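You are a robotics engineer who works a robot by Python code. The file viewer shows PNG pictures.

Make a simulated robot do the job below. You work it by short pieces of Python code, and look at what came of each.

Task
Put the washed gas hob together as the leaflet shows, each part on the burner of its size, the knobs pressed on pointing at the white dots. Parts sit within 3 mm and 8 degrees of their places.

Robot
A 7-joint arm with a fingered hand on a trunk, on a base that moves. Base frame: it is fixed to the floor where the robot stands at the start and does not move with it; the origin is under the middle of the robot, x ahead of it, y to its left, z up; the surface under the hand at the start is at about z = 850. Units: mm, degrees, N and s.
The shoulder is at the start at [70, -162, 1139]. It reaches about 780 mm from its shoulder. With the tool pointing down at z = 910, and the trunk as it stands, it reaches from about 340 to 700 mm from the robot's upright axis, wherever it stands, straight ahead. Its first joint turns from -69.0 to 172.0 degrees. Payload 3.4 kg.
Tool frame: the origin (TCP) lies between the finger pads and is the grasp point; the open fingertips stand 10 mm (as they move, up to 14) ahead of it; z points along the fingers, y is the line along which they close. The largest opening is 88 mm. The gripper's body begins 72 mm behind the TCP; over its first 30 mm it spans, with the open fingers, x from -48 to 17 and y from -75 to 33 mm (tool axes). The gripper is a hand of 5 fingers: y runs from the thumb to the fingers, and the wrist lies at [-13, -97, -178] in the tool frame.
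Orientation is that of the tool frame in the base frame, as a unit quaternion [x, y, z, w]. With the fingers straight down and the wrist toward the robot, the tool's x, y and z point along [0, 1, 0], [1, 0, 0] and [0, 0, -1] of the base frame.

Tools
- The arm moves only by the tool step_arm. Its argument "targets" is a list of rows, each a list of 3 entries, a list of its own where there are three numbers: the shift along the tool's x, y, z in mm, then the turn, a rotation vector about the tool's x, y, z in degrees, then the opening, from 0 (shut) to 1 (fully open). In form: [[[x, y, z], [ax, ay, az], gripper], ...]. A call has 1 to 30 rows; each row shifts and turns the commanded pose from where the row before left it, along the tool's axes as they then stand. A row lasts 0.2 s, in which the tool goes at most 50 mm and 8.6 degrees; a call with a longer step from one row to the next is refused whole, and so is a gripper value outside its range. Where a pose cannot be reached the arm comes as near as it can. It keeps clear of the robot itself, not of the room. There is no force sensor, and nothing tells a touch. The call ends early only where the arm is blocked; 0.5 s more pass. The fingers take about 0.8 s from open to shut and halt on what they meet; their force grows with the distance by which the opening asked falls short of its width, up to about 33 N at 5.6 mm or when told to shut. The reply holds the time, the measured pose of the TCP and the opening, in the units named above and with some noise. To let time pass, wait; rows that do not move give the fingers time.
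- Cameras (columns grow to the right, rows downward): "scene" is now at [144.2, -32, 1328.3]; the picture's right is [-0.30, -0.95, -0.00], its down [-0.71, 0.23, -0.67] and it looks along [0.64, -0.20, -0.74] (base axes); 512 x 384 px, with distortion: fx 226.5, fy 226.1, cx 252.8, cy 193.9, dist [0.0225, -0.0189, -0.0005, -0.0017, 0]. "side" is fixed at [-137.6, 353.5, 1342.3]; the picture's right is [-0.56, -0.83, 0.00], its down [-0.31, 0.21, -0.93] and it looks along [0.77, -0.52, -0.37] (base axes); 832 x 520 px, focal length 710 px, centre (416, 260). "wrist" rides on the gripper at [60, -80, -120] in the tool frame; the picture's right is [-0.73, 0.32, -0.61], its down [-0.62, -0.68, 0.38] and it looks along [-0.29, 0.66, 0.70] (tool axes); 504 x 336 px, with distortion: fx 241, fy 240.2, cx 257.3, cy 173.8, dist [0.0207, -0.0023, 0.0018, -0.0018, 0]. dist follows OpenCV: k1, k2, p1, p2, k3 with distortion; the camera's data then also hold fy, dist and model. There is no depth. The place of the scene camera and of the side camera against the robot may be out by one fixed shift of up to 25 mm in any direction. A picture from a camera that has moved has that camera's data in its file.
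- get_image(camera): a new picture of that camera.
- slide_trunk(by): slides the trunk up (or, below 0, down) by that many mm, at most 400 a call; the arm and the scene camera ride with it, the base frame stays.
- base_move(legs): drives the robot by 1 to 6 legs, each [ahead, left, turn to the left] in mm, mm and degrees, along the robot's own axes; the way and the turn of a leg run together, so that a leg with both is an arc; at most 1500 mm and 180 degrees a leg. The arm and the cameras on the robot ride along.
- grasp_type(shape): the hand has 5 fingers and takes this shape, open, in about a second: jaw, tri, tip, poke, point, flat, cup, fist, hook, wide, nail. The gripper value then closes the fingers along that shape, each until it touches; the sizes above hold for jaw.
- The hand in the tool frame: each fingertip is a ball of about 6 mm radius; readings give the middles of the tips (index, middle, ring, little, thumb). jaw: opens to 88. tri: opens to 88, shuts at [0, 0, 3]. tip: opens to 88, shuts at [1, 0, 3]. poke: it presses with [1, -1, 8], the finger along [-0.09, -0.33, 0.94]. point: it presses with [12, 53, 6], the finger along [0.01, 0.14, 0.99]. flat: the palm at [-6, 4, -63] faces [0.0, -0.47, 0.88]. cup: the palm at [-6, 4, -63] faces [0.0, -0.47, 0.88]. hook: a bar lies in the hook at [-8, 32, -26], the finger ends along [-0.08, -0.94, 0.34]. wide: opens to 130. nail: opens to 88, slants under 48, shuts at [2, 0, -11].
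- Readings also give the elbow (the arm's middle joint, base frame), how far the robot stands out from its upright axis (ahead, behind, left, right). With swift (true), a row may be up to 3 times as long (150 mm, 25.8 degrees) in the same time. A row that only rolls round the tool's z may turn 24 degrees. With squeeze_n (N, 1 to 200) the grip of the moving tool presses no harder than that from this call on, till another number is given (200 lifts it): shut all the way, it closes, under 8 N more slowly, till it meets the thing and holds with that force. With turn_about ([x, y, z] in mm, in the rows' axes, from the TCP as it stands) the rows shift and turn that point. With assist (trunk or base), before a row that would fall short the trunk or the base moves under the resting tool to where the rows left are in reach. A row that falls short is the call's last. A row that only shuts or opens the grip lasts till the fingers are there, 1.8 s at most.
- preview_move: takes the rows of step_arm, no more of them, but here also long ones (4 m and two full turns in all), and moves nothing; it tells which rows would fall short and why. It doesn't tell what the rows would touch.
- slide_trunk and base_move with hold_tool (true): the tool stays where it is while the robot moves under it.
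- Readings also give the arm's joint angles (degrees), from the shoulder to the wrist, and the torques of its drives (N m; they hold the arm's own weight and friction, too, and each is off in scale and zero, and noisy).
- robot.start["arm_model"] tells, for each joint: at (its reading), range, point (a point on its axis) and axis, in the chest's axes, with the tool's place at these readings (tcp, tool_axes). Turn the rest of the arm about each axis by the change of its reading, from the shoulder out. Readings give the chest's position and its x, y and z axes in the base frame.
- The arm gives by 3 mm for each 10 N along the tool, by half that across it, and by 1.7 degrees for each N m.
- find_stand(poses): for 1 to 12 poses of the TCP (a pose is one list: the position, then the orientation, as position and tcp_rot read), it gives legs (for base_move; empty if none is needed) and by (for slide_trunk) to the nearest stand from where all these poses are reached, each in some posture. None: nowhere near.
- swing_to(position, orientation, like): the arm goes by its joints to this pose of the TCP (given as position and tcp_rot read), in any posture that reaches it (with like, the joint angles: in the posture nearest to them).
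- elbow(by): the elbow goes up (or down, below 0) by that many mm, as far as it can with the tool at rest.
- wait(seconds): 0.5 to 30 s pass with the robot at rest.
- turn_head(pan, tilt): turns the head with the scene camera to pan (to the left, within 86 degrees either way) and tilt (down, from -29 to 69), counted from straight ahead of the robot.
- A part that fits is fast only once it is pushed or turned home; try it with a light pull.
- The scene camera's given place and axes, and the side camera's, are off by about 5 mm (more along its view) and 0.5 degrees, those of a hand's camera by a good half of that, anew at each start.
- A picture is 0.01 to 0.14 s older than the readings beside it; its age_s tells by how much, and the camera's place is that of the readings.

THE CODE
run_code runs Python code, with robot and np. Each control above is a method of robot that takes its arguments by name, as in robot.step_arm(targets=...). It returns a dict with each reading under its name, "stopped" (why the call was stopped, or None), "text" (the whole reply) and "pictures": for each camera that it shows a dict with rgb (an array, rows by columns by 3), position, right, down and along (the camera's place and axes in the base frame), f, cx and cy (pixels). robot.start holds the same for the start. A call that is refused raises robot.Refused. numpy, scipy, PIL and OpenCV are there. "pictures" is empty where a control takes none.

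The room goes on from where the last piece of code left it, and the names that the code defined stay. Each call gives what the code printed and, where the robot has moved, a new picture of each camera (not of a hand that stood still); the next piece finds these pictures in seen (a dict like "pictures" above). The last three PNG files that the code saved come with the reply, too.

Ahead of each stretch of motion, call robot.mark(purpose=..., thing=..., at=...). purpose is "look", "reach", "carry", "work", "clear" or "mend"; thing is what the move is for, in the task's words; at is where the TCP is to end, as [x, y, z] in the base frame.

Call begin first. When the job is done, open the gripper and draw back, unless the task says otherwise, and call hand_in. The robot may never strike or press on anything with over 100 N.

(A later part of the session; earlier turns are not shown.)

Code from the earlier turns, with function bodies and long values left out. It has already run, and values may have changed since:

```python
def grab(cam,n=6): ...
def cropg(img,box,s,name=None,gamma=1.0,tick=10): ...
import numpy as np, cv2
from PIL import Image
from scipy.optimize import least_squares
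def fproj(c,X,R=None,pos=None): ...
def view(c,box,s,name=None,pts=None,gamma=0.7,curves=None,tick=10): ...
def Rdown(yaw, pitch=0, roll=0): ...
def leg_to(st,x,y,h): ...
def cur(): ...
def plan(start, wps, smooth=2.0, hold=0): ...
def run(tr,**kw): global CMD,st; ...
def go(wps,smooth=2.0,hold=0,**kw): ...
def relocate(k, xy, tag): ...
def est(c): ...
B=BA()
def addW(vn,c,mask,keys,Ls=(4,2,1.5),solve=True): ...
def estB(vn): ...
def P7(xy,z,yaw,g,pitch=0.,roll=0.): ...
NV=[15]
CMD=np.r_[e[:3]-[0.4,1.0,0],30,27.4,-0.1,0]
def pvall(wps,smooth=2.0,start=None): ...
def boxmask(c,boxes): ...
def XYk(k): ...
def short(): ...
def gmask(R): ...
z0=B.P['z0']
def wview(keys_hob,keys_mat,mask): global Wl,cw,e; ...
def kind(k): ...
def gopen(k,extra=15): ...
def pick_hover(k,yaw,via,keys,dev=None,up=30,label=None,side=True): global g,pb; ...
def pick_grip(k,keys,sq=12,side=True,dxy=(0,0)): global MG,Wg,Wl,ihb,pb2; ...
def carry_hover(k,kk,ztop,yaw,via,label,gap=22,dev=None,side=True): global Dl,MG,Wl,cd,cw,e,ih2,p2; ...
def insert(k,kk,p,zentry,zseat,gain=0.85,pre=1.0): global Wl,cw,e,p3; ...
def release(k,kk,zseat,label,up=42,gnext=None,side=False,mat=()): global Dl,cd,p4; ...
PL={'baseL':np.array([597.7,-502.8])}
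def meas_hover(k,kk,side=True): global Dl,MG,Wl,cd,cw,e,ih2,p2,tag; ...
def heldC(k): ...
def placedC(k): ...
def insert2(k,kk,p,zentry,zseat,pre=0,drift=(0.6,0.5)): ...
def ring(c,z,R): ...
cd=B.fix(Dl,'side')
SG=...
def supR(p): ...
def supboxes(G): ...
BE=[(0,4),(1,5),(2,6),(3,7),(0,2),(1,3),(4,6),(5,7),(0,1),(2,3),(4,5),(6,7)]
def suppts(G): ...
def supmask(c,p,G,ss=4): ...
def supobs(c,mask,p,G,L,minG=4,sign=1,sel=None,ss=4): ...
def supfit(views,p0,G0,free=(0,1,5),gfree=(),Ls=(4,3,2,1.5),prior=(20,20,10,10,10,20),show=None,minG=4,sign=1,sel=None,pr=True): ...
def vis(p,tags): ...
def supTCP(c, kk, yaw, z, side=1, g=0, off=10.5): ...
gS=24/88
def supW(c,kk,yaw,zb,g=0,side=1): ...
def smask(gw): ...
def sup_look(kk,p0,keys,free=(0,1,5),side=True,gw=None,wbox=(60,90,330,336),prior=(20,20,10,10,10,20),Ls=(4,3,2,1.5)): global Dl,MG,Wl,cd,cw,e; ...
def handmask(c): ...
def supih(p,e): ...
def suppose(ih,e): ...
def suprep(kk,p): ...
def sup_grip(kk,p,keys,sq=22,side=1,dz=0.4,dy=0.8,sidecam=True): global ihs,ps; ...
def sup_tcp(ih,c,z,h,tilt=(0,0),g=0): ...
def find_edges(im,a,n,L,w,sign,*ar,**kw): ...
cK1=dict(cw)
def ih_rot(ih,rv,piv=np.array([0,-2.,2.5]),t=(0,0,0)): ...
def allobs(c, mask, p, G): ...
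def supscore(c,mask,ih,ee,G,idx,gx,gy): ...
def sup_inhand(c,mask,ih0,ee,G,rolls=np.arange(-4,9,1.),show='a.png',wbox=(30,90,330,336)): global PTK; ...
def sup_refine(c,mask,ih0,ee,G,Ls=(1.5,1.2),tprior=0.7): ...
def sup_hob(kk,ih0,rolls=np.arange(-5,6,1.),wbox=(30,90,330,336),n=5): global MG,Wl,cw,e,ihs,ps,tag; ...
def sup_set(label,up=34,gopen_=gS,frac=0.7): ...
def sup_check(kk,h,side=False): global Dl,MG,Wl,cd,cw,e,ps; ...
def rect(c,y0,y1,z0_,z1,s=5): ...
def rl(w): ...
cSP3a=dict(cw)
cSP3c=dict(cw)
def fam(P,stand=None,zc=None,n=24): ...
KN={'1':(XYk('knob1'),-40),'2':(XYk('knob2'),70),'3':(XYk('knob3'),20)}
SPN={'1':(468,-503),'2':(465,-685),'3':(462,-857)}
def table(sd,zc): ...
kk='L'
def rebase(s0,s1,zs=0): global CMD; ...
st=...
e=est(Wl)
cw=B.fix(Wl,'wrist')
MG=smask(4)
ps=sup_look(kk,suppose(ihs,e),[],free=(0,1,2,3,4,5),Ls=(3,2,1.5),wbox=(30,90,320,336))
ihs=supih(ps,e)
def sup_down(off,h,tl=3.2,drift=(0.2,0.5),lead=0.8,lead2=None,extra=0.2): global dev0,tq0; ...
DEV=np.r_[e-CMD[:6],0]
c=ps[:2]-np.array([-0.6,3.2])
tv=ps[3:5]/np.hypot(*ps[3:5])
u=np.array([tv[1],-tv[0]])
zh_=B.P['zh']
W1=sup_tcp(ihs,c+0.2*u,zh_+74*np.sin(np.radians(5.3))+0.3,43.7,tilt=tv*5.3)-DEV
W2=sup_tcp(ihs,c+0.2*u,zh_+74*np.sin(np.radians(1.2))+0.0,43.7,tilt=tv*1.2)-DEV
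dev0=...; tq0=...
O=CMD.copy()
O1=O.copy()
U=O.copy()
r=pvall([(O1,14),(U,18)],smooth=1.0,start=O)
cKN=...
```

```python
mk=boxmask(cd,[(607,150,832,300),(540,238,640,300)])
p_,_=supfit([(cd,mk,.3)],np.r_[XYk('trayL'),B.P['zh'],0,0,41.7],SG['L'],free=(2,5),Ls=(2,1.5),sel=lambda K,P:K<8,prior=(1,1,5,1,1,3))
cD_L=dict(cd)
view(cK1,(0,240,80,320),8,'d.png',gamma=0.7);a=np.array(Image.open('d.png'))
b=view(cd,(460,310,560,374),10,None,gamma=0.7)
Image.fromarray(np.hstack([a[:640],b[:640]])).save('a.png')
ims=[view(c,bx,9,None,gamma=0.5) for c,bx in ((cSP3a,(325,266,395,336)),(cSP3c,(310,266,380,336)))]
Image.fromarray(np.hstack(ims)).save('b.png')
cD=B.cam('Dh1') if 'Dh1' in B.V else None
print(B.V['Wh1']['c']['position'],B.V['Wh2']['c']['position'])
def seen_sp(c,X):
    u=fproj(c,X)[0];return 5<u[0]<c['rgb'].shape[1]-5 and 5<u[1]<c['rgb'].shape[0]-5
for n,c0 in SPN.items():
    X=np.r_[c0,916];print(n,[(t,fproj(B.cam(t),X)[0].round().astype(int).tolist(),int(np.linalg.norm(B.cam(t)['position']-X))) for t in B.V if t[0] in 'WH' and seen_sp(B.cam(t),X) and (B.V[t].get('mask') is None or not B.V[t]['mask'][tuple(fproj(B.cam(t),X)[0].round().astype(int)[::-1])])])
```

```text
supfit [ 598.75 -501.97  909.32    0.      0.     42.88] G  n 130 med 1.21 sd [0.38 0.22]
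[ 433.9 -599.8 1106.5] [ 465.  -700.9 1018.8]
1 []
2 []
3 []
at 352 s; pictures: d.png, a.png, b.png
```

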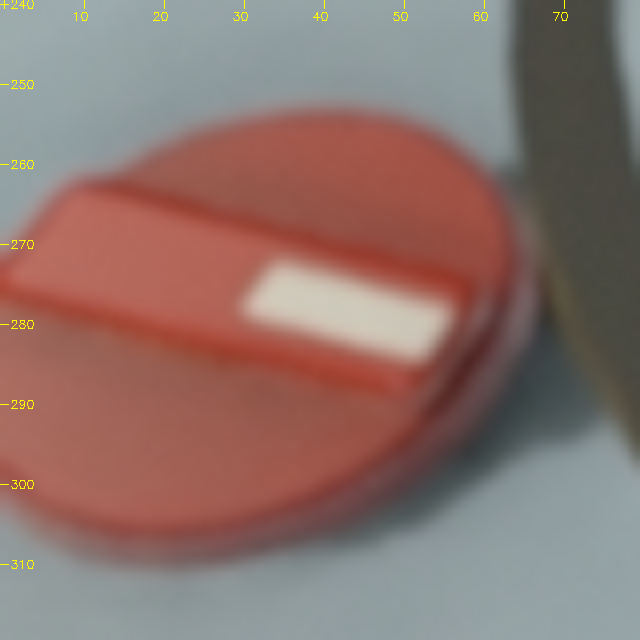

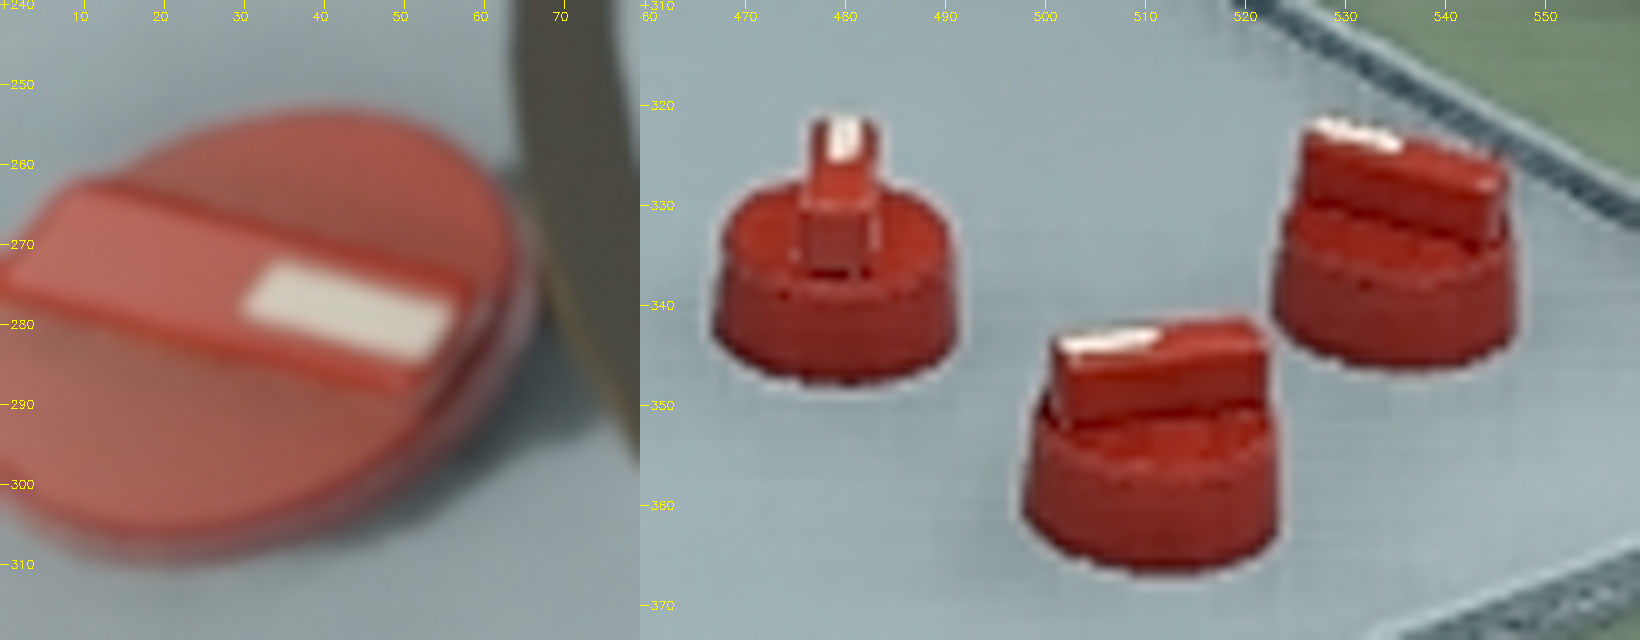

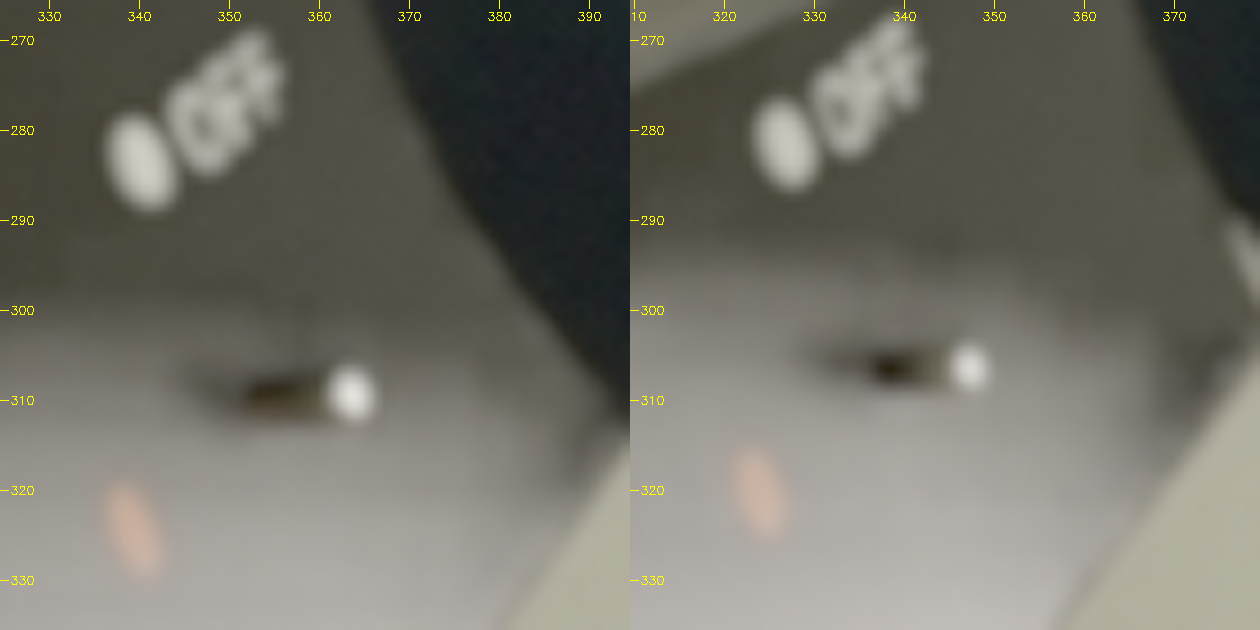

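```python
KG=np.array([16.3,15.0,15.5,14.0,4.5,26.0,2.0,13.0,2.2])  # R0,R1,h1,half length,half width,h2,mark x0,x1,half width
REDW=np.array([1,-.5,-.5],np.float32);GBW=np.array([0,.5,.5],np.float32);NK=60;phK=np.arange(NK)*2*np.pi/NK
def knobbox(G):return np.array([[x,y,z] for x in(-G[3],G[3]) for y in(-G[4],G[4]) for z in(G[2],G[5])])
def knobpts(G):
    P=[];T=[];K=[];V=knobbox(G)
    for m,(a,b) in enumerate(BE):
        ts=np.linspace(.1,.9,10) if m<4 else np.array([.3,.5,.7]);t=V[b]-V[a]
        P.append(V[a]+ts[:,None]*t);T.append(np.tile(t/np.linalg.norm(t),(len(ts),1)));K+=[0]*len(ts)
    for i,(r,z) in enumerate(((G[0],0.3),(G[1],G[2]))):
        P.append(np.c_[r*np.cos(phK),r*np.sin(phK),np.full(NK,z)]);T.append(np.c_[-np.sin(phK),np.cos(phK),np.zeros(NK)]);K+=[1+i]*NK
    M=np.array([[G[6],-G[8],G[5]],[G[7],-G[8],G[5]],[G[7],G[8],G[5]],[G[6],G[8],G[5]]])
    for i in range(4):
        a,b=M[i],M[(i+1)%4];ts=np.linspace(.12,.88,9) if i%2==0 else np.array([.35,.5,.65]);t=b-a
        P.append(a+ts[:,None]*t);T.append(np.tile(t/np.linalg.norm(t),(len(ts),1)));K+=[3]*len(ts)
    return np.vstack(P),np.vstack(T),np.array(K)
def knobmask(c,p,G,ss=4):
    H,W=c['rgb'].shape[:2];m=np.zeros((H*ss,W*ss),np.uint8);Q=supR(p);P,T,K=knobpts(G)
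    for V in (knobbox(G),P[(K==1)|(K==2)]):
        u=fproj(c,p[:3]+V@Q.T)
        if (u[:,0]>-900).all():cv2.fillConvexPoly(m,cv2.convexHull((((u+.5)*ss-.5)*16).round().astype(np.int32)),1,cv2.LINE_8,4)
    return m
def knobobs(c,mask,p,G,L,ss=4):
    P,T,K=knobpts(G);Q=supR(p);X=p[:3]+P@Q.T;a=fproj(c,X);t=fproj(c,X+0.3*T@Q.T)-a;tl=np.linalg.norm(t,axis=1);n=np.c_[t[:,1],-t[:,0]]/(tl[:,None]+1e-12)
    m=knobmask(c,p,G,ss);H,W=c['rgb'].shape[:2]
    def at(u):
        q=((u+.5)*ss-.5).round().astype(int);return m[np.clip(q[:,1],0,H*ss-1),np.clip(q[:,0],0,W*ss-1)]>0
    mc=a[K==3].mean(0);s=np.where(K==3,np.sign(((a-mc)*n).sum(1)),np.where(at(a+0.6*n),-1,1));n=n*s[:,None]
    ok=at(a-0.5*n)&~at(a+0.5*n)&~at(a+2*n);ok=np.where(K==3,True,ok)&(a[:,0]>3)&(a[:,1]>3)&(a[:,0]<W-4)&(a[:,1]<H-4)&(tl>0.05)
    if mask is not None:ok&=~mask[np.clip(a[:,1].round().astype(int),0,H-1),np.clip(a[:,0].round().astype(int),0,W-1)]
    I,Qs,N=[],[],[];im=c.get('rgbf',c['rgb'].astype(np.float32))
    for sel,w,mg in ((K<3,REDW,3),(K==3,GBW,6)):
        idx=np.where(ok&sel)[0]
        if len(idx)<2:continue
        q,g,o=find_edges(im,a[idx],n[idx],L,w,-1);o&=g>mg;I.append(idx[o]);Qs.append(q[o]);N.append(n[idx][o])
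    return (np.concatenate(I),np.vstack(Qs),np.vstack(N)) if I else None
def knobfit(views,p0,G0=None,free=(0,1,5),gfree=(),Ls=(4,3,2,1.5),prior=(20,20,10,10,10,30),show=None,pr=True):
    G0=KG if G0 is None else G0;p=np.array(p0,float);p0=p.copy();G=np.array(G0,float);free=list(free);gfree=list(gfree)
    for L in Ls:
        ob=[(c,sig,knobobs(c,mask,p,G,L)) for c,mask,sig in views];ob=[o for o in ob if o[2] is not None];P0,_,K=knobpts(G)
        def f(x):
            pp=p.copy();pp[free]=x[:len(free)];GG=G.copy();GG[gfree]=x[len(free):];X=pp[:3]+(knobpts(GG)[0] if gfree else P0)@supR(pp).T
            return np.concatenate([((fproj(c,X[i])-q)*n).sum(1)/sig*np.where(K[i]==3,1.5,1) for c,sig,(i,q,n) in ob]+[(pp-p0)/np.array(prior)*2,(GG-G0)/2])
        s=least_squares(f,np.r_[p[free],G[gfree]],loss='cauchy',f_scale=1.5);p[free]=s.x[:len(free)];G[gfree]=s.x[len(free):]
    if pr:print('knobfit',p,G if gfree else '','n',len(s.fun),'med',np.median(np.abs(s.fun)).round(2),'sd',2*np.sqrt(np.diag(np.linalg.inv(s.jac.T@s.jac))))
    X=p[:3]+knobpts(G)[0]@supR(p).T;ims=[]
    for j in (show[0] if show else []):
        c=views[j][0];u=fproj(c,p[:3]+[0,0,13])[0];hw=int(28*c['f']/np.linalg.norm(p[:3]-c['position']))+4;H,W=c['rgb'].shape[:2]
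        x0=int(np.clip(u[0]-hw,0,W-2*hw));y0=int(np.clip(u[1]-hw,0,H-2*hw));box=(x0,y0,x0+2*hw,y0+2*hw);sc=max(2,int(620/(2*hw)))
        im=cropg(c.get('rgbf',c['rgb']),box,sc,None,0.6);f2=lambda q:(np.array(q)-box[:2]+.5)*sc-.5
        for cc,sig,(i,q,n) in ob:
            if cc is not c:continue
            for a,b in zip(f2(fproj(c,X[i])),f2(q)):
                cv2.circle(im,(int(b[0]*16),int(b[1]*16)),22,(0,0,255),-1,cv2.LINE_AA,4);cv2.circle(im,(int(a[0]*16),int(a[1]*16)),22,(0,255,0),-1,cv2.LINE_AA,4)
        o=np.zeros((620,620,3),np.uint8);o[:im.shape[0],:im.shape[1]]=im[:620,:620];ims.append(o)
    if ims:Image.fromarray(np.hstack(ims)).save(show[1])
    return p,G
KP={n:np.r_[c,z0,0,0,a] for n,(c,a) in KN.items()}
p1,G1=knobfit([(cK1,None,.4),(cD_L,None,.3),(cKN,None,.6)],KP['1'],gfree=range(9),show=((0,1,2),'a.png'))
for n,nm in (('2','b.png'),('3','c.png')):knobfit([(cD_L,None,.3)],KP[n],G1,gfree=(0,1,2,3,5),show=((0,),nm))
```

```text
knobfit [ 547.62 -225.8   855.95    0.      0.    -42.08] [17.65 15.99 14.9  14.79  5.03 25.98  0.51 13.55  2.08] n 264 med 0.59 sd [0.16 0.15 0.88 0.13 0.19 0.36 0.37 0.24 0.26 0.27 0.28 0.07]
knobfit [ 481.96 -227.74  855.95    0.      0.     63.54] [17.24 16.65 13.65 13.59  5.03 26.58  0.51 13.55  2.08] n 100 med 0.28 sd [0.4  0.38 3.74 0.28 0.41 0.98 0.41 0.43]
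knobfit [ 504.73 -293.77  855.95    0.      0.     18.54] [17.24 16.06 14.29 13.85  5.03 26.55  0.51 13.55  2.08] n 101 med 0.34 sd [0.49 0.47 3.74 0.38 0.35 0.98 0.47 0.41]
at 352 s; pictures: a.png, b.png, c.png
```

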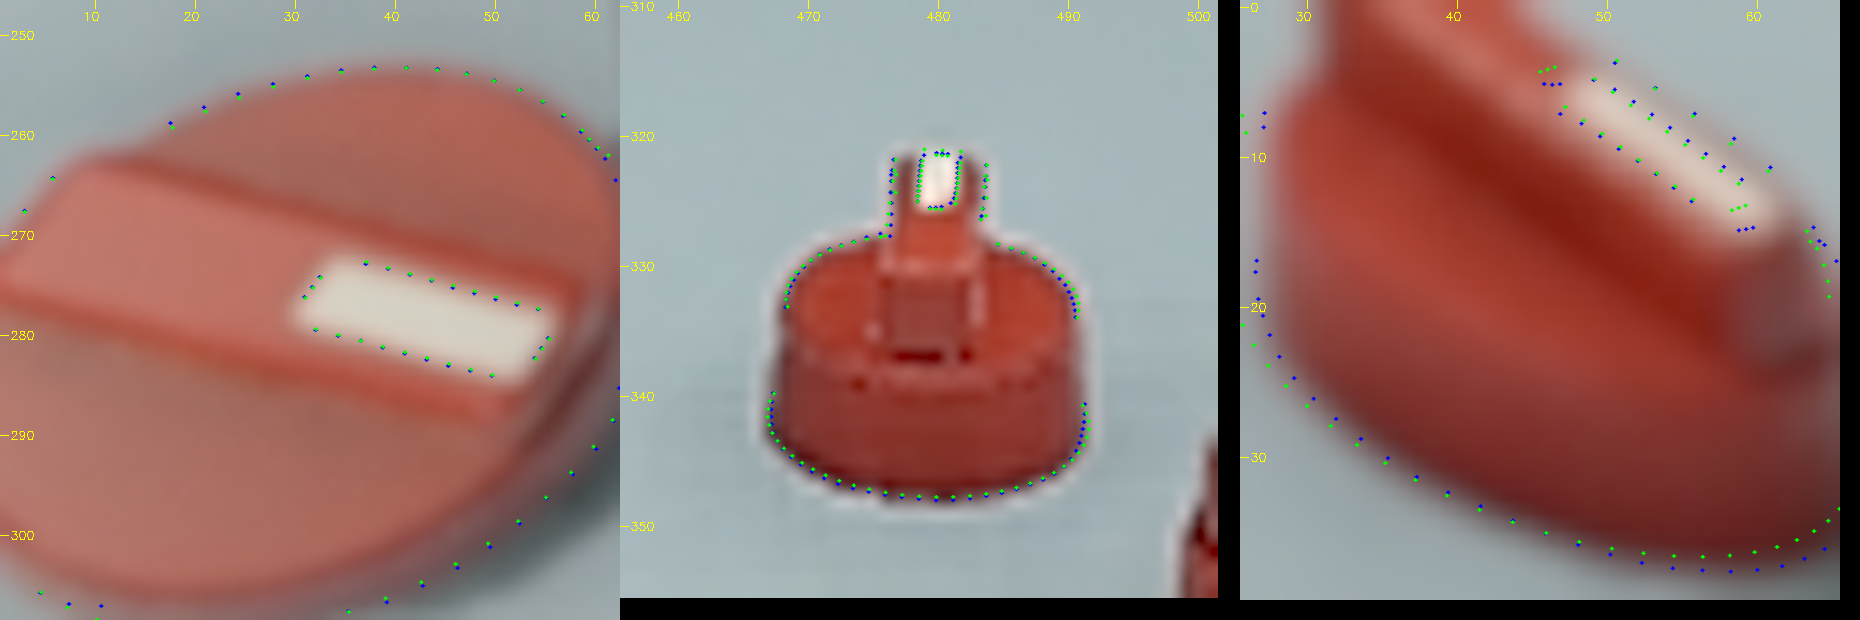

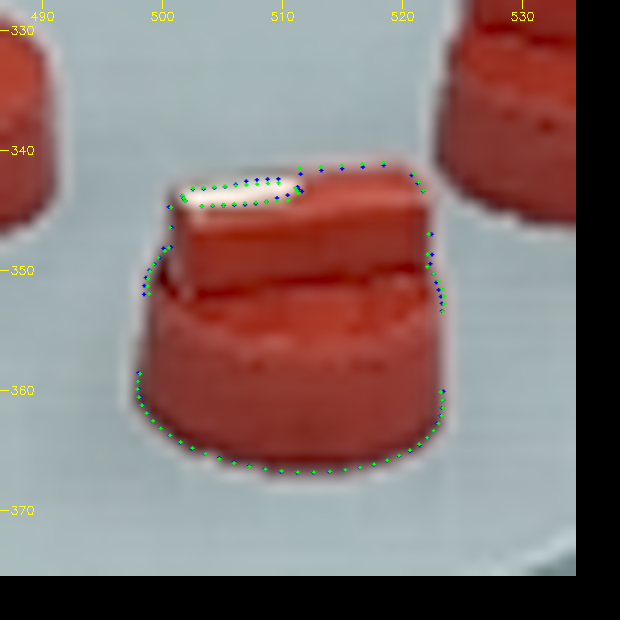

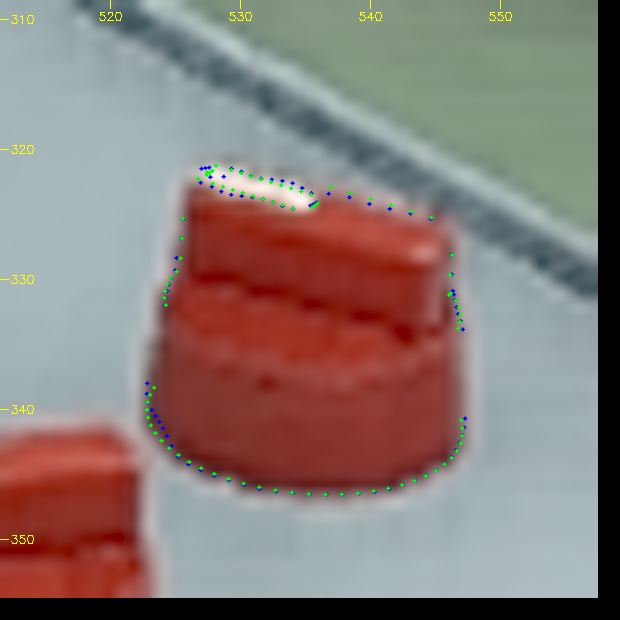

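```python
KG=np.array([17.3,15.9,14.9,14.3,4.9,26.1,1.0,13.4,2.1])
KP['1']=p1.copy();KP['2']=np.r_[482.0,-227.8,z0,0,0,63.5];KP['3']=np.r_[504.8,-293.8,z0,0,0,18.5]
gK=(34+15)/88
robot.mark(purpose='reach',thing='first red knob',at=[*KP['1'][:2],z0+14])
w=[(P7((615,-410),996,38,gK),45),(P7((590,-280),960,30,gK),45)]
r=pvall(w)
if 'every row' in r['text']:
    go(w,smooth=2.0);print(short());Wl=grab('wrist',2);e0=est(Wl);dev_before=e0-CMD[:6];cur0=cur()-CMD[:6];print(dev_before)
    s0=st;leg=leg_to(st,28,-302,15);print(leg)
    st=robot.base_move(legs=[leg],hold_tool=True);print(st['text']);STAND=tuple(st['robot x, y, heading'])
    Wl=grab('wrist',2);e=est(Wl);print('e-CMD',e-CMD[:6],'cur',cur()-CMD[:6])
```

```text
8 rows; k 1 | every row is in reach
fingertips at the last pose, as now bent (base frame): [[602.0, -266.0, 959.0], [610.0, -277.0, 959.0], [596.0, -301.0, 1009.0], [600.0, -310.0, 1014.0], [574.0, -290.0, 960.0]]
rows 8 t 354.9 cmd [ 590.   -280.    960.     30.      0.      0.      0.56] meas-cmd [ 0.9  -0.5   1.   -0.1  -0.11  0.2 ] w 46.9 q [47.2, 120.1, -63.0, 137.3, 69.2, -36.7, 43.4] el [352.9, -525.0, 1235.0] tq [1.82, 6.59, 3.6, -0.28, -0.11, 0.39, 0.03]
  tips [[7.6, 30.3, 2.6], [-6.4, 30.2, 2.2], [-0.1, -30.1, 2.7]]
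[]
[-0.75 -1.94  1.83 -0.1  -0.11  0.11]
[-141.44562093687458, -99.3584586503765, -19.9]
time: 359.1
position: [590.9, -281.0, 961.1]
tcp_rot: [0.502, 0.865, 0.001, -0.003]
gripper_width: 46.9
shape: tri
fingertips: [[7.6, 30.3, 2.6], [-6.4, 30.2, 2.2], [-20.7, -5.2, -47.3], [-29.7, -6.8, -52.1], [-0.1, -30.1, 2.7]]
joint angles: [67.9, 43.6, -58.8, 107.0, 54.5, -80.9, 40.6]
joint torques: [11.52, 1.48, 4.69, 1.35, -0.23, 0.39, 0.08]
elbow: [410.5, -566.3, 1061.9]
trunk travel left (down, up): [-623.0, 317.0]
robot x, y, heading: [28.3, -299.8, 15.4]
stands out: [607.0, 261.0, 261.0, 433.0]
chest position: [29.6, -302.8, 1138.0]
chest axes: [[0.965, 0.2622, -0.0005], [-0.2622, 0.965, 0.0017], [0.0009, -0.0015, 1.0]]
head pan, tilt: [-42.0, 48.0]
e-CMD [-0.64 -2.44  1.89 -0.31 -0.1   0.26] cur [ 0.9  -1.    1.1  -0.26 -0.07  0.35]
at 359 s; pictures: scene, wrist, side
```

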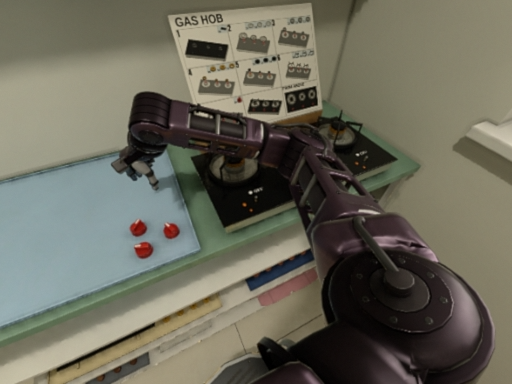

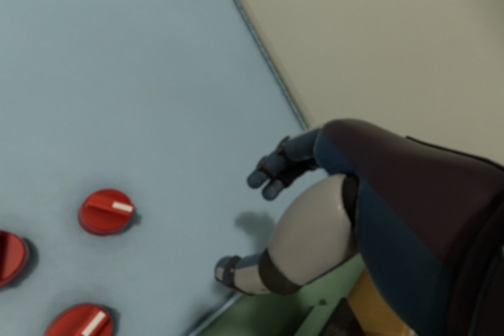

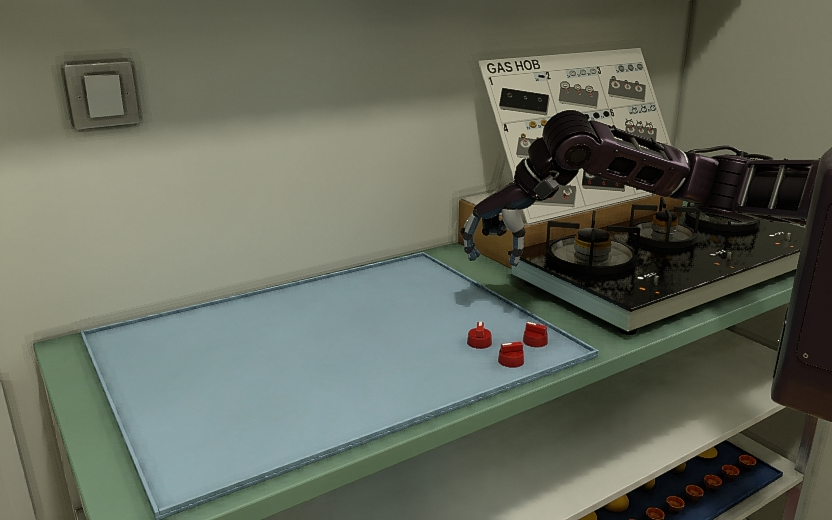

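```python
Dl=grab('side',8);cd=B.fix(Dl,'side');cD2=dict(cd);Sl=grab('scene',6);cs=B.fix(Sl,'scene');cS2=dict(cs)
Wl=grab('wrist',4);cw=B.fix(Wl,'wrist');e=est(Wl)
p1,G1=knobfit([(cw,None,.4),(cK1,None,.4),(cd,None,.3)],KP['1'],gfree=range(9),show=((0,2),'a.png'))
ims=[]
for n,c0 in SPN.items():
    u=fproj(cd,np.r_[c0,915])[0].astype(int);ims.append(view(cd,(u[0]-20,u[1]-18,u[0]+20,u[1]+18),15,None,gamma=0.5,tick=5))
Image.fromarray(np.hstack(ims)).save('b.png')
yaw=25
wk=[(P7(KP['1'][:2],z0+44,yaw,gK),30),(P7(KP['1'][:2],z0+14,yaw,gK),15),(P7(KP['1'][:2],z0+55,yaw,0),20),(P7((500,-370),965,50,0),40),(P7(SPN['1'],962,66,0),40),(P7(SPN['1'],922,66,0),15)]
r=pvall(wk)
for w_,v in wk:print(w_.round(),fam(w_,STAND,1138,36))
```

```text
knobfit [ 547.36 -225.78  855.95    0.      0.    -41.28] [17.68 16.02 14.73 14.74  5.03 25.78  0.66 13.73  2.09] n 288 med 0.7 sd [0.12 0.11 0.79 0.12 0.18 0.4  0.27 0.22 0.41 0.19 0.2  0.07]
20 rows; k 1 | every row is in reach
fingertips at the last pose, as now bent (base frame): [[472.0, -473.0, 921.0], [484.0, -479.0, 921.0], [483.0, -518.0, 971.0], [490.0, -522.0, 975.0], [453.0, -532.0, 922.0]]
[ 548. -226.  900.   25.    0.    0.    1.] (23, array([ 100.22,   36.08, -115.94,  111.98,   50.52,  -57.58,   83.14,   23.42,  433.62, -520.72, 1173.47]))
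[ 548. -226.  870.   25.    0.    0.    1.] (25, array([  96.29,   35.25, -117.14,  110.36,   45.64,  -56.2 ,   85.52,   24.8 ,  436.49, -516.17, 1155.07]))
[ 548. -226.  911.   25.    0.    0.    0.] (23, array([ 101.66,   36.34, -115.49,  112.41,   52.36,  -58.06,   82.23,   22.94,  432.31, -522.21, 1180.14]))
[ 500. -370.  965.   50.    0.    0.    0.] (17, array([ 117.04,   71.78, -120.65,  126.54,   79.35,  -46.44,   24.42,   17.46,  322.67, -680.5 , 1180.5 ]))
[ 468. -503.  962.   66.    0.    0.    0.] (25, array([  71.04,   96.12,  -72.46,  118.46,  111.15,  -55.91,  -34.48,   25.09,  217.16, -734.84, 1148.92]))
[ 468. -503.  922.   66.    0.    0.    0.] (26, array([ 110.64,   95.97, -117.14,  117.93,  105.74,  -53.32,  -35.59,   26.07,  218.02, -734.46, 1124.27]))
at 359 s; pictures: scene, wrist, side, a.png, b.png
```

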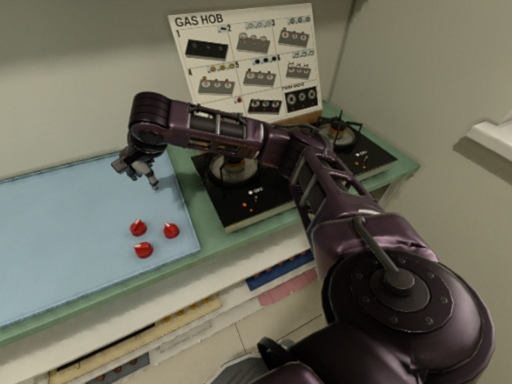

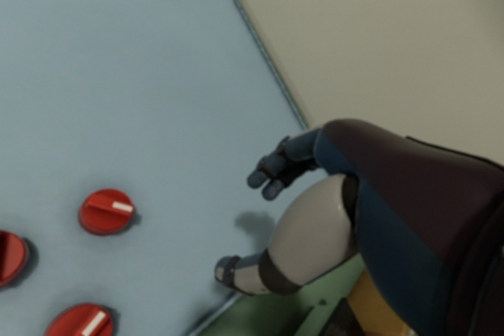

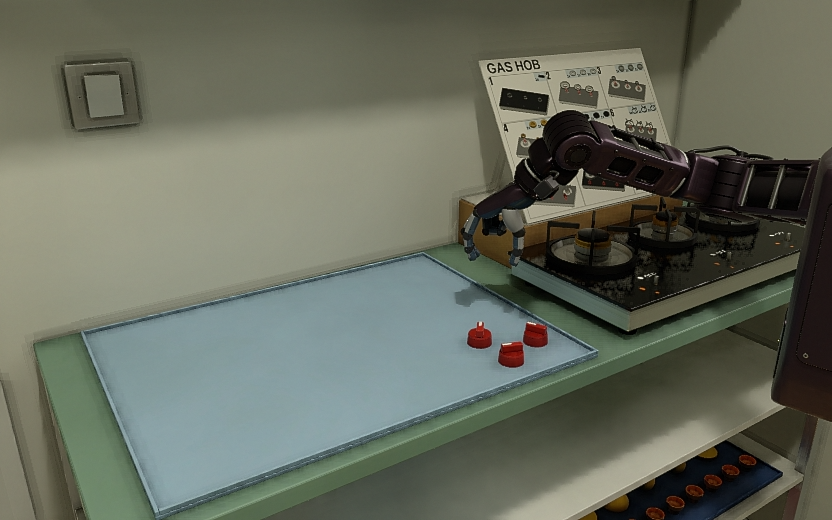

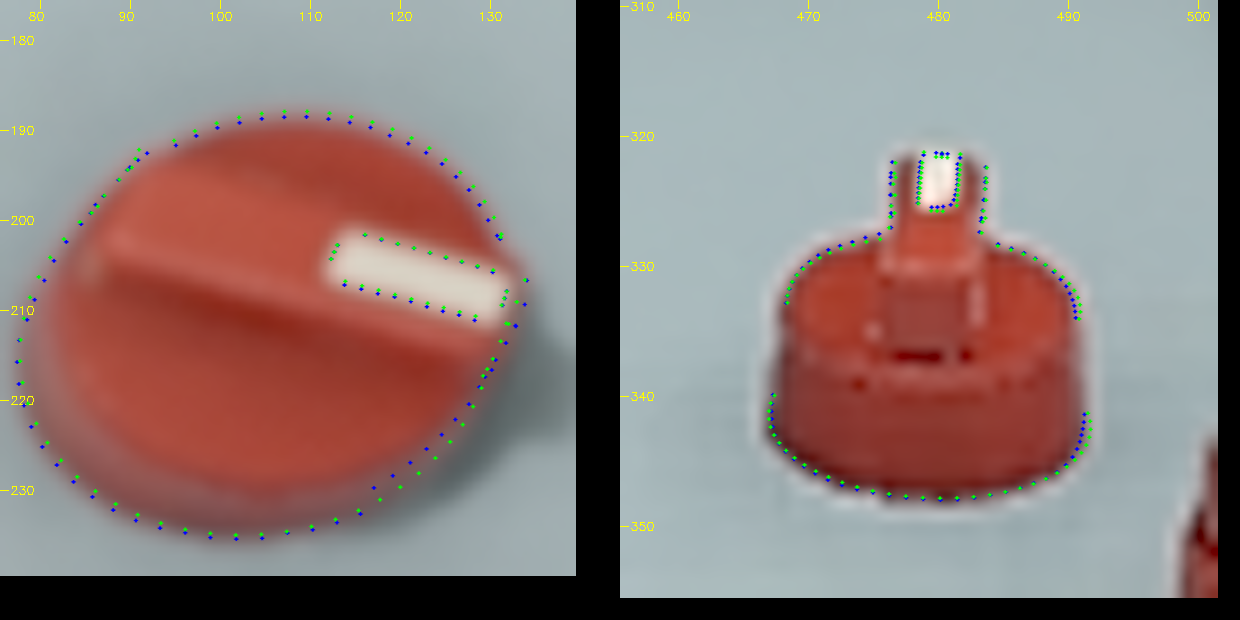

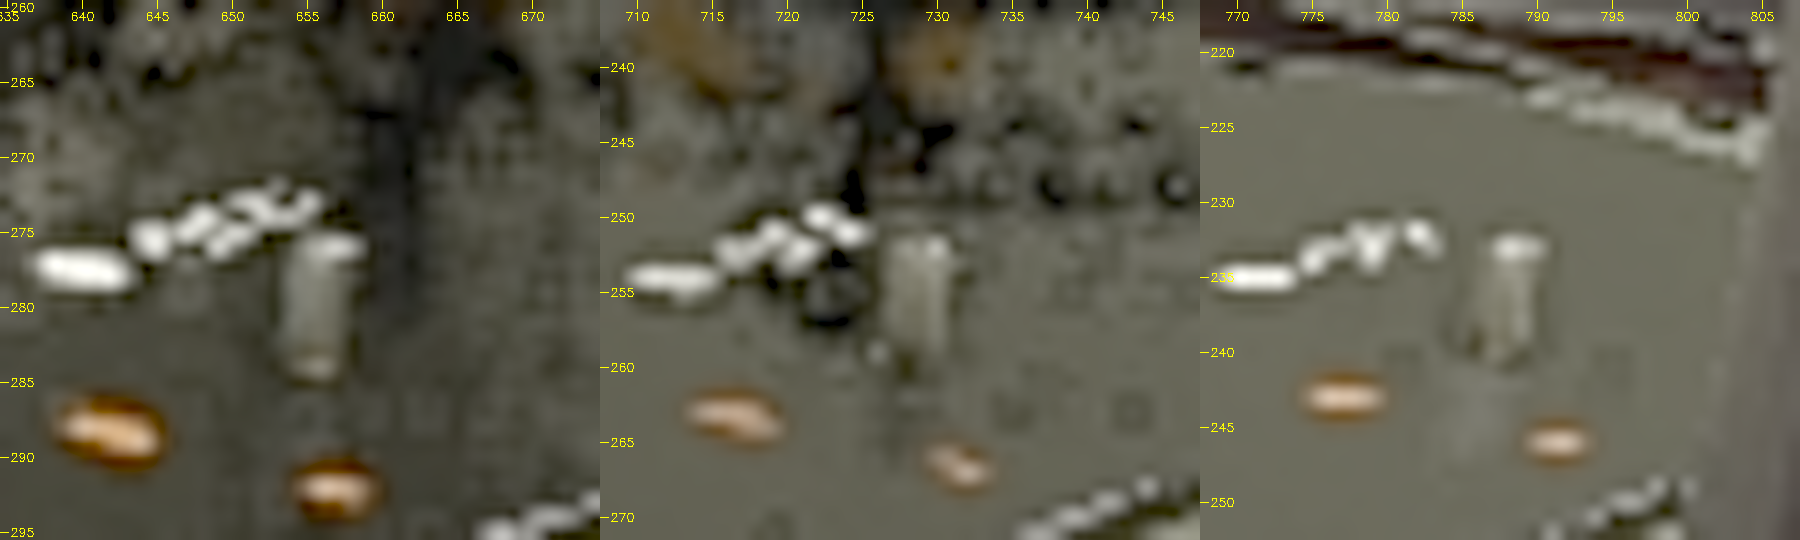

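```python
KP['1']=p1.copy();HK=14.0
def knob_look(p0,free=(0,1,5),gw=None,side=True,gfree=(),show='a.png',Ls=(4,3,2,1.5),prior=(20,20,10,10,10,30),n=3):
    global e,Wl,Dl,cw,cd,MG,pk,ihk
    Wl=grab('wrist',n);cw=B.fix(Wl,'wrist');e=est(Wl);MG=gmask((st['gripper_width'] if gw is None else gw)/2+1)
    vs=[(cw,MG,.4)]
    if side:Dl=grab('side',3);cd=B.fix(Dl,'side');vs.append((cd,handmask(cd),.4))
    pk,G=knobfit(vs,p0,free=free,gfree=gfree,show=(range(len(vs)),show),Ls=Ls,prior=prior)
    ihk=supih(pk,e);n_=ihk[1][:,2];print('dev',e-CMD[:6],'in tool',ihk[0].round(2),'rel pitch/roll',np.degrees([np.arctan2(n_[1],-n_[2]),np.arcsin(n_[0])]).round(1),'rel yaw',(pk[5]-e[3]).round(1))
    Tw=e[:3]+np.array([st['fingertips'][i] for i in(0,1,4)])@Rdown(*e[3:6]).T;q=(Tw-pk[:3])@supR(pk);print('tips r,h',np.c_[np.hypot(q[:,0],q[:,1]),q[:,2]].round(1).tolist());return G
DK=np.r_[0,-1.5,1.5,0,0,0,0]
H=P7(KP['1'][:2],z0+HK+32,25,gK)-DK
go([(H+[6,-8,14,1,0,0,0],35),(H,20)],smooth=1.5);print(short())
G2=knob_look(KP['1'])
```

```text
rows 5 t 361.2 cmd [ 547.36 -224.28  900.45   25.      0.      0.      0.56] meas-cmd [-1.16  0.88  3.85 -0.35 -0.25  0.39] w 46.9 q [76.5, 38.2, -83.4, 111.9, 46.1, -76.1, 67.1] el [427.9, -534.4, 1080.0] tq [12.35, -0.33, 4.75, 0.94, -0.28, 0.11, 0.03]
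  tips [[7.6, 30.3, 2.6], [-6.4, 30.2, 2.2], [-0.1, -30.1, 2.7]]
[]
knobfit [ 547.47 -225.35  855.95    0.      0.    -40.31]  n 204 med 0.49 sd [0.12 0.12 0.92]
dev [ 0.24 -0.17  3.09 -0.31 -0.28  0.36] in tool [-1.06 -0.26 47.58] rel pitch/roll [-0.3  0.4] rel yaw -65.0
tips r,h [[31.9, 44.9], [31.2, 45.2], [29.6, 45.0]]
at 361 s; pictures: scene, wrist, side, a.png
```

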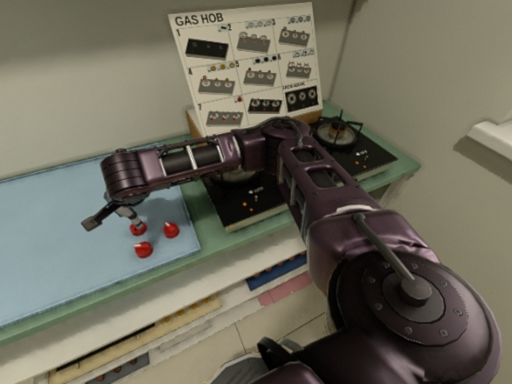

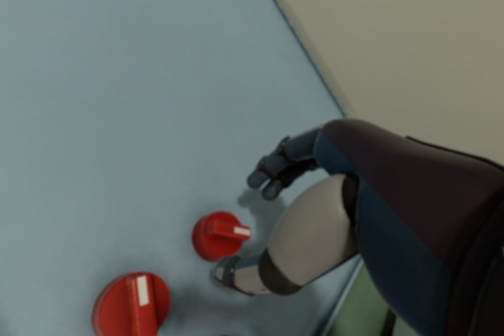

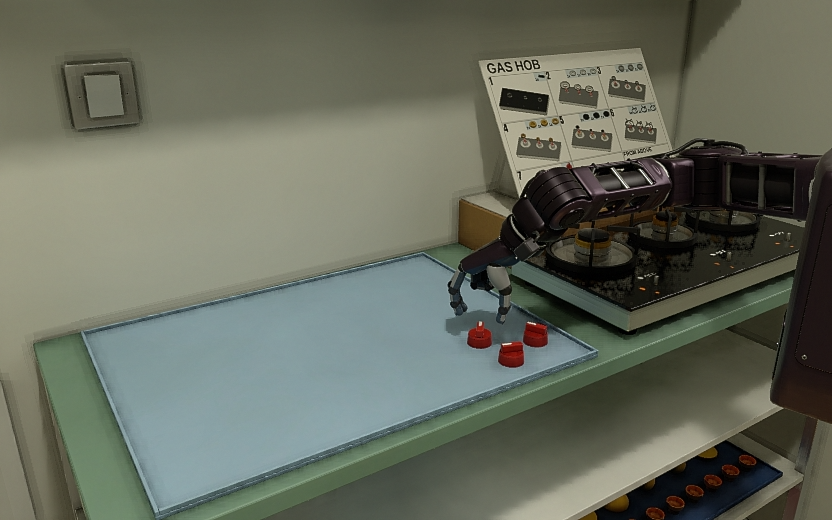

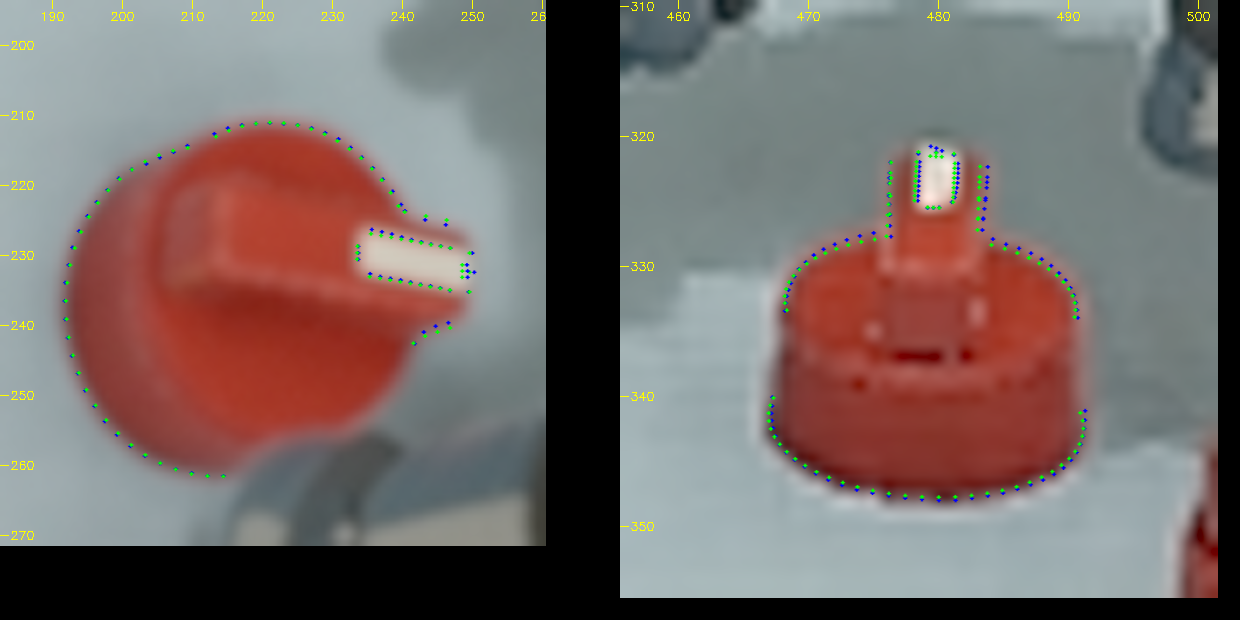

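```python
def knob_grip(keys,sq=24,hk=13.3,side=True):
    global e,cw,pk,dz_cam
    tag='W%d'%NV[0];NV[0]+=1
    addW(tag,Wl,MG,keys);eb=estB(tag);print('B dev',eb-CMD[:6],'raw',e-CMD[:6])
    pw,_=knobfit([(B.cam(tag),MG,.4)],pk,Ls=(2,1.5));e=eb
    DEV=np.r_[e-CMD[:6],0];G=P7(pw[:2],z0+hk,round(e[3]),CMD[6])-DEV;G[2]+=0.4
    G[:2]+=1.0*np.array([np.cos(np.radians(e[3])),np.sin(np.radians(e[3]))])
    G2=G.copy();G2[6]=0
    run(np.vstack([plan(CMD,[(G,12)],1.0),[G2,G2]]),squeeze_n=sq)
    knob_look(pw,free=(0,1,5),side=side,gw=31)
knob_grip(['knob1','knob2'])
```

```text
B dev [ 0.45 -0.66  2.97 -0.3  -0.26  0.32] raw [ 0.24 -0.17  3.09 -0.31 -0.28  0.36]
knobfit [ 547.69 -225.78  855.95    0.      0.    -40.27]  n 95 med 0.37 sd [0.13 0.13 1.1 ]
rows 6 t 363.8 cmd [ 548.15 -224.69  866.67   25.3     0.26   -0.32    0.  ] meas-cmd [ 0.25 -0.31  2.23 -0.55 -0.42  0.36] w 27.1 q [75.5, 38.1, -89.1, 110.1, 42.0, -71.2, 69.9] el [426.2, -534.8, 1071.9] tq [11.93, -0.14, 4.76, 1.03, -0.32, 0.11, 0.07]
  tips [[7.3, 19.6, 2.4], [-8.2, 19.1, 3.2], [-0.1, -19.3, 2.7]]
knobfit [ 549.56 -225.76  855.95    0.      0.    -38.24]  n 120 med 0.53 sd [0.17 0.16 1.55]
dev [ 2.28 -1.72  1.86 -0.63 -0.35  0.27] in tool [ 0.97 -0.49 12.59] rel pitch/roll [-0.1 -0.1] rel yaw -62.9
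tips r,h [[21.1, 10.2], [21.6, 9.4], [18.8, 9.9]]
at 364 s; pictures: scene, wrist, side, a.png
```

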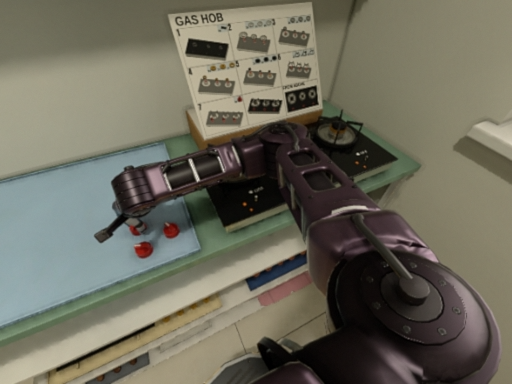

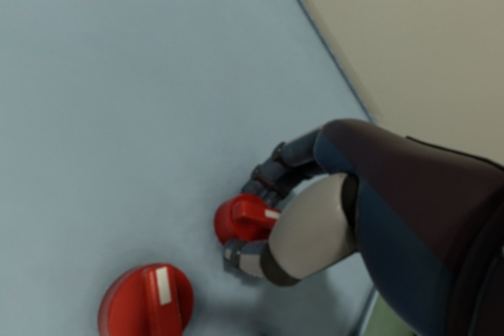

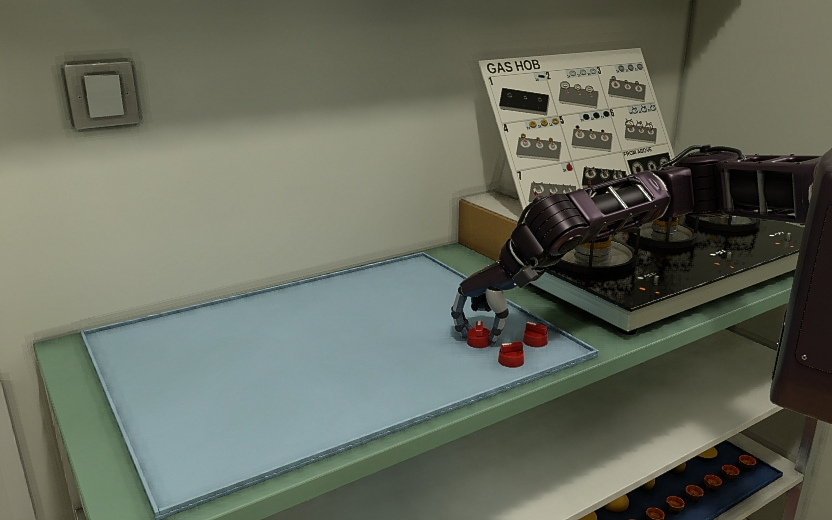

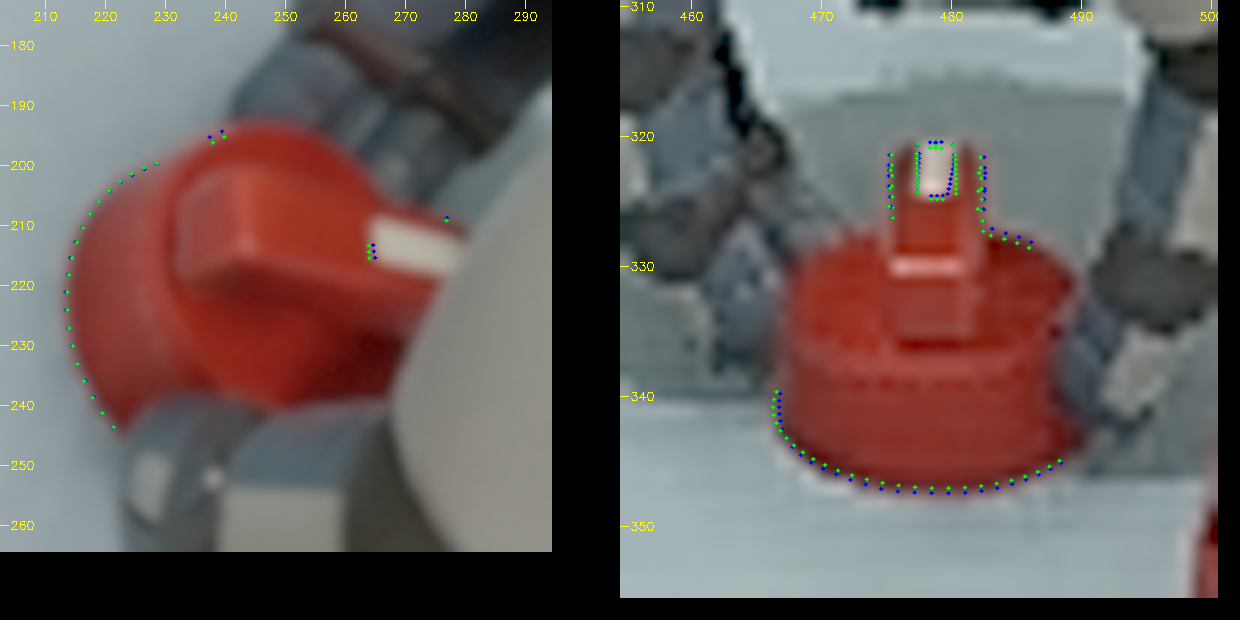

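```python
def thumbmask():
    m=np.zeros((336,504),np.uint8)
    cv2.fillPoly(m,[np.array([(220,246),(227,238),(237,236),(250,237),(266,236),(268,230),(274,218),(281,205),(292,187),(320,170),(320,112),(504,115),(504,336),(380,336),(350,262),(290,290),(250,282),(220,268)])],1)
    return m>0
MK=thumbmask()
def knob_inhand_mat(keys,p0):
    global e,cw,ihk,pk,Wl
    Wl=grab('wrist',4);tag='W%d'%NV[0];NV[0]+=1
    addW(tag,Wl,gmask(18),keys);e=estB(tag);cw=B.cam(tag);print('B dev',e-CMD[:6],'raw',est(Wl)-CMD[:6])
    pk,_=knobfit([(cw,MK,.4)],p0,Ls=(3,2,1.5),show=((0,),'a.png'));ihk=supih(pk,e);print('in tool',ihk[0].round(2),'rel yaw',(pk[5]-e[3]).round(1))
    p_,_=knobfit([(cw,MK,.4)],pk,free=range(6),Ls=(2,1.5),prior=(5,5,3,5,5,10))
    p_,_=knobfit([(cd,handmask(cd),.4)],pk,Ls=(2,1.5))
relocate('knob1',pk[:2],'mat')
knob_inhand_mat(['knob2'],pk)
```

```text
B dev [ 1.27 -1.68  1.63 -0.64 -0.38  0.29] raw [ 2.28 -1.72  1.86 -0.63 -0.35  0.27]
knobfit [ 549.13 -225.22  855.95    0.      0.    -35.95]  n 69 med 0.69 sd [0.23 0.19 1.8 ]
in tool [ 1.17  0.25 12.35] rel yaw -60.6
knobfit [ 546.49 -225.73  859.14   -3.32    0.61  -41.78]  n 68 med 0.2 sd [0.64 0.18 0.9  0.85 0.86 2.46]
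knobfit [ 549.37 -225.61  855.95    0.      0.    -38.25]  n 89 med 0.49 sd [0.54 0.44 2.06]
at 364 s; pictures: a.png
```

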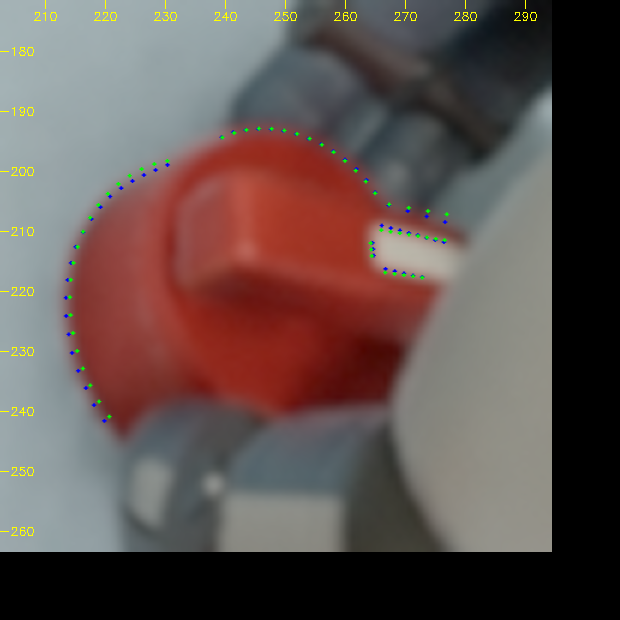

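```python
print([t for t in B.V][-3:])
th_=[t for t in B.V][-2];ch=B.cam(th_)
ph_,KGw=knobfit([(ch,B.V[th_]['mask'],.4)],KP['1'],G0=KG,free=(0,1,5),gfree=(0,1,2,3,4,6,7,8),Ls=(2,1.5),prior=(.5,.5,1,1,1,5),show=((0,),'b.png'))
p_,_=knobfit([(cw,MK,.4)],pk,G0=KGw,free=range(6),Ls=(2,1.5),prior=(5,5,.5,5,5,10),show=((0,),'a.png'))
KG0=KG.copy()
p_,_=knobfit([(cw,MK,.4),(cd,handmask(cd),.4)],p_,G0=KGw,free=range(6),Ls=(2,1.5),prior=(5,5,.5,5,5,10),show=((0,1),'c.png'))
print(supih(p_,e)[0])
```

```text
['W103', 'W104', 'W105']
knobfit [ 547.63 -225.73  855.95    0.      0.    -40.16] [17.26 15.82 15.29 14.64  4.36 26.1   1.23 14.12  2.11] n 94 med 0.22 sd [0.36 0.18 1.31 0.3  0.42 1.   0.64 0.3  0.43 0.45 0.11]
knobfit [ 546.83 -225.73  858.46   -3.3     0.83  -41.27]  n 68 med 0.19 sd [0.63 0.18 0.85 0.83 0.82 2.18]
knobfit [ 548.16 -225.67  856.7    -3.13    0.72  -41.38]  n 141 med 0.51 sd [0.36 0.18 0.29 0.87 1.16 1.72]
[ 1.16 -0.82 11.61]
at 364 s; pictures: b.png, a.png, c.png
```

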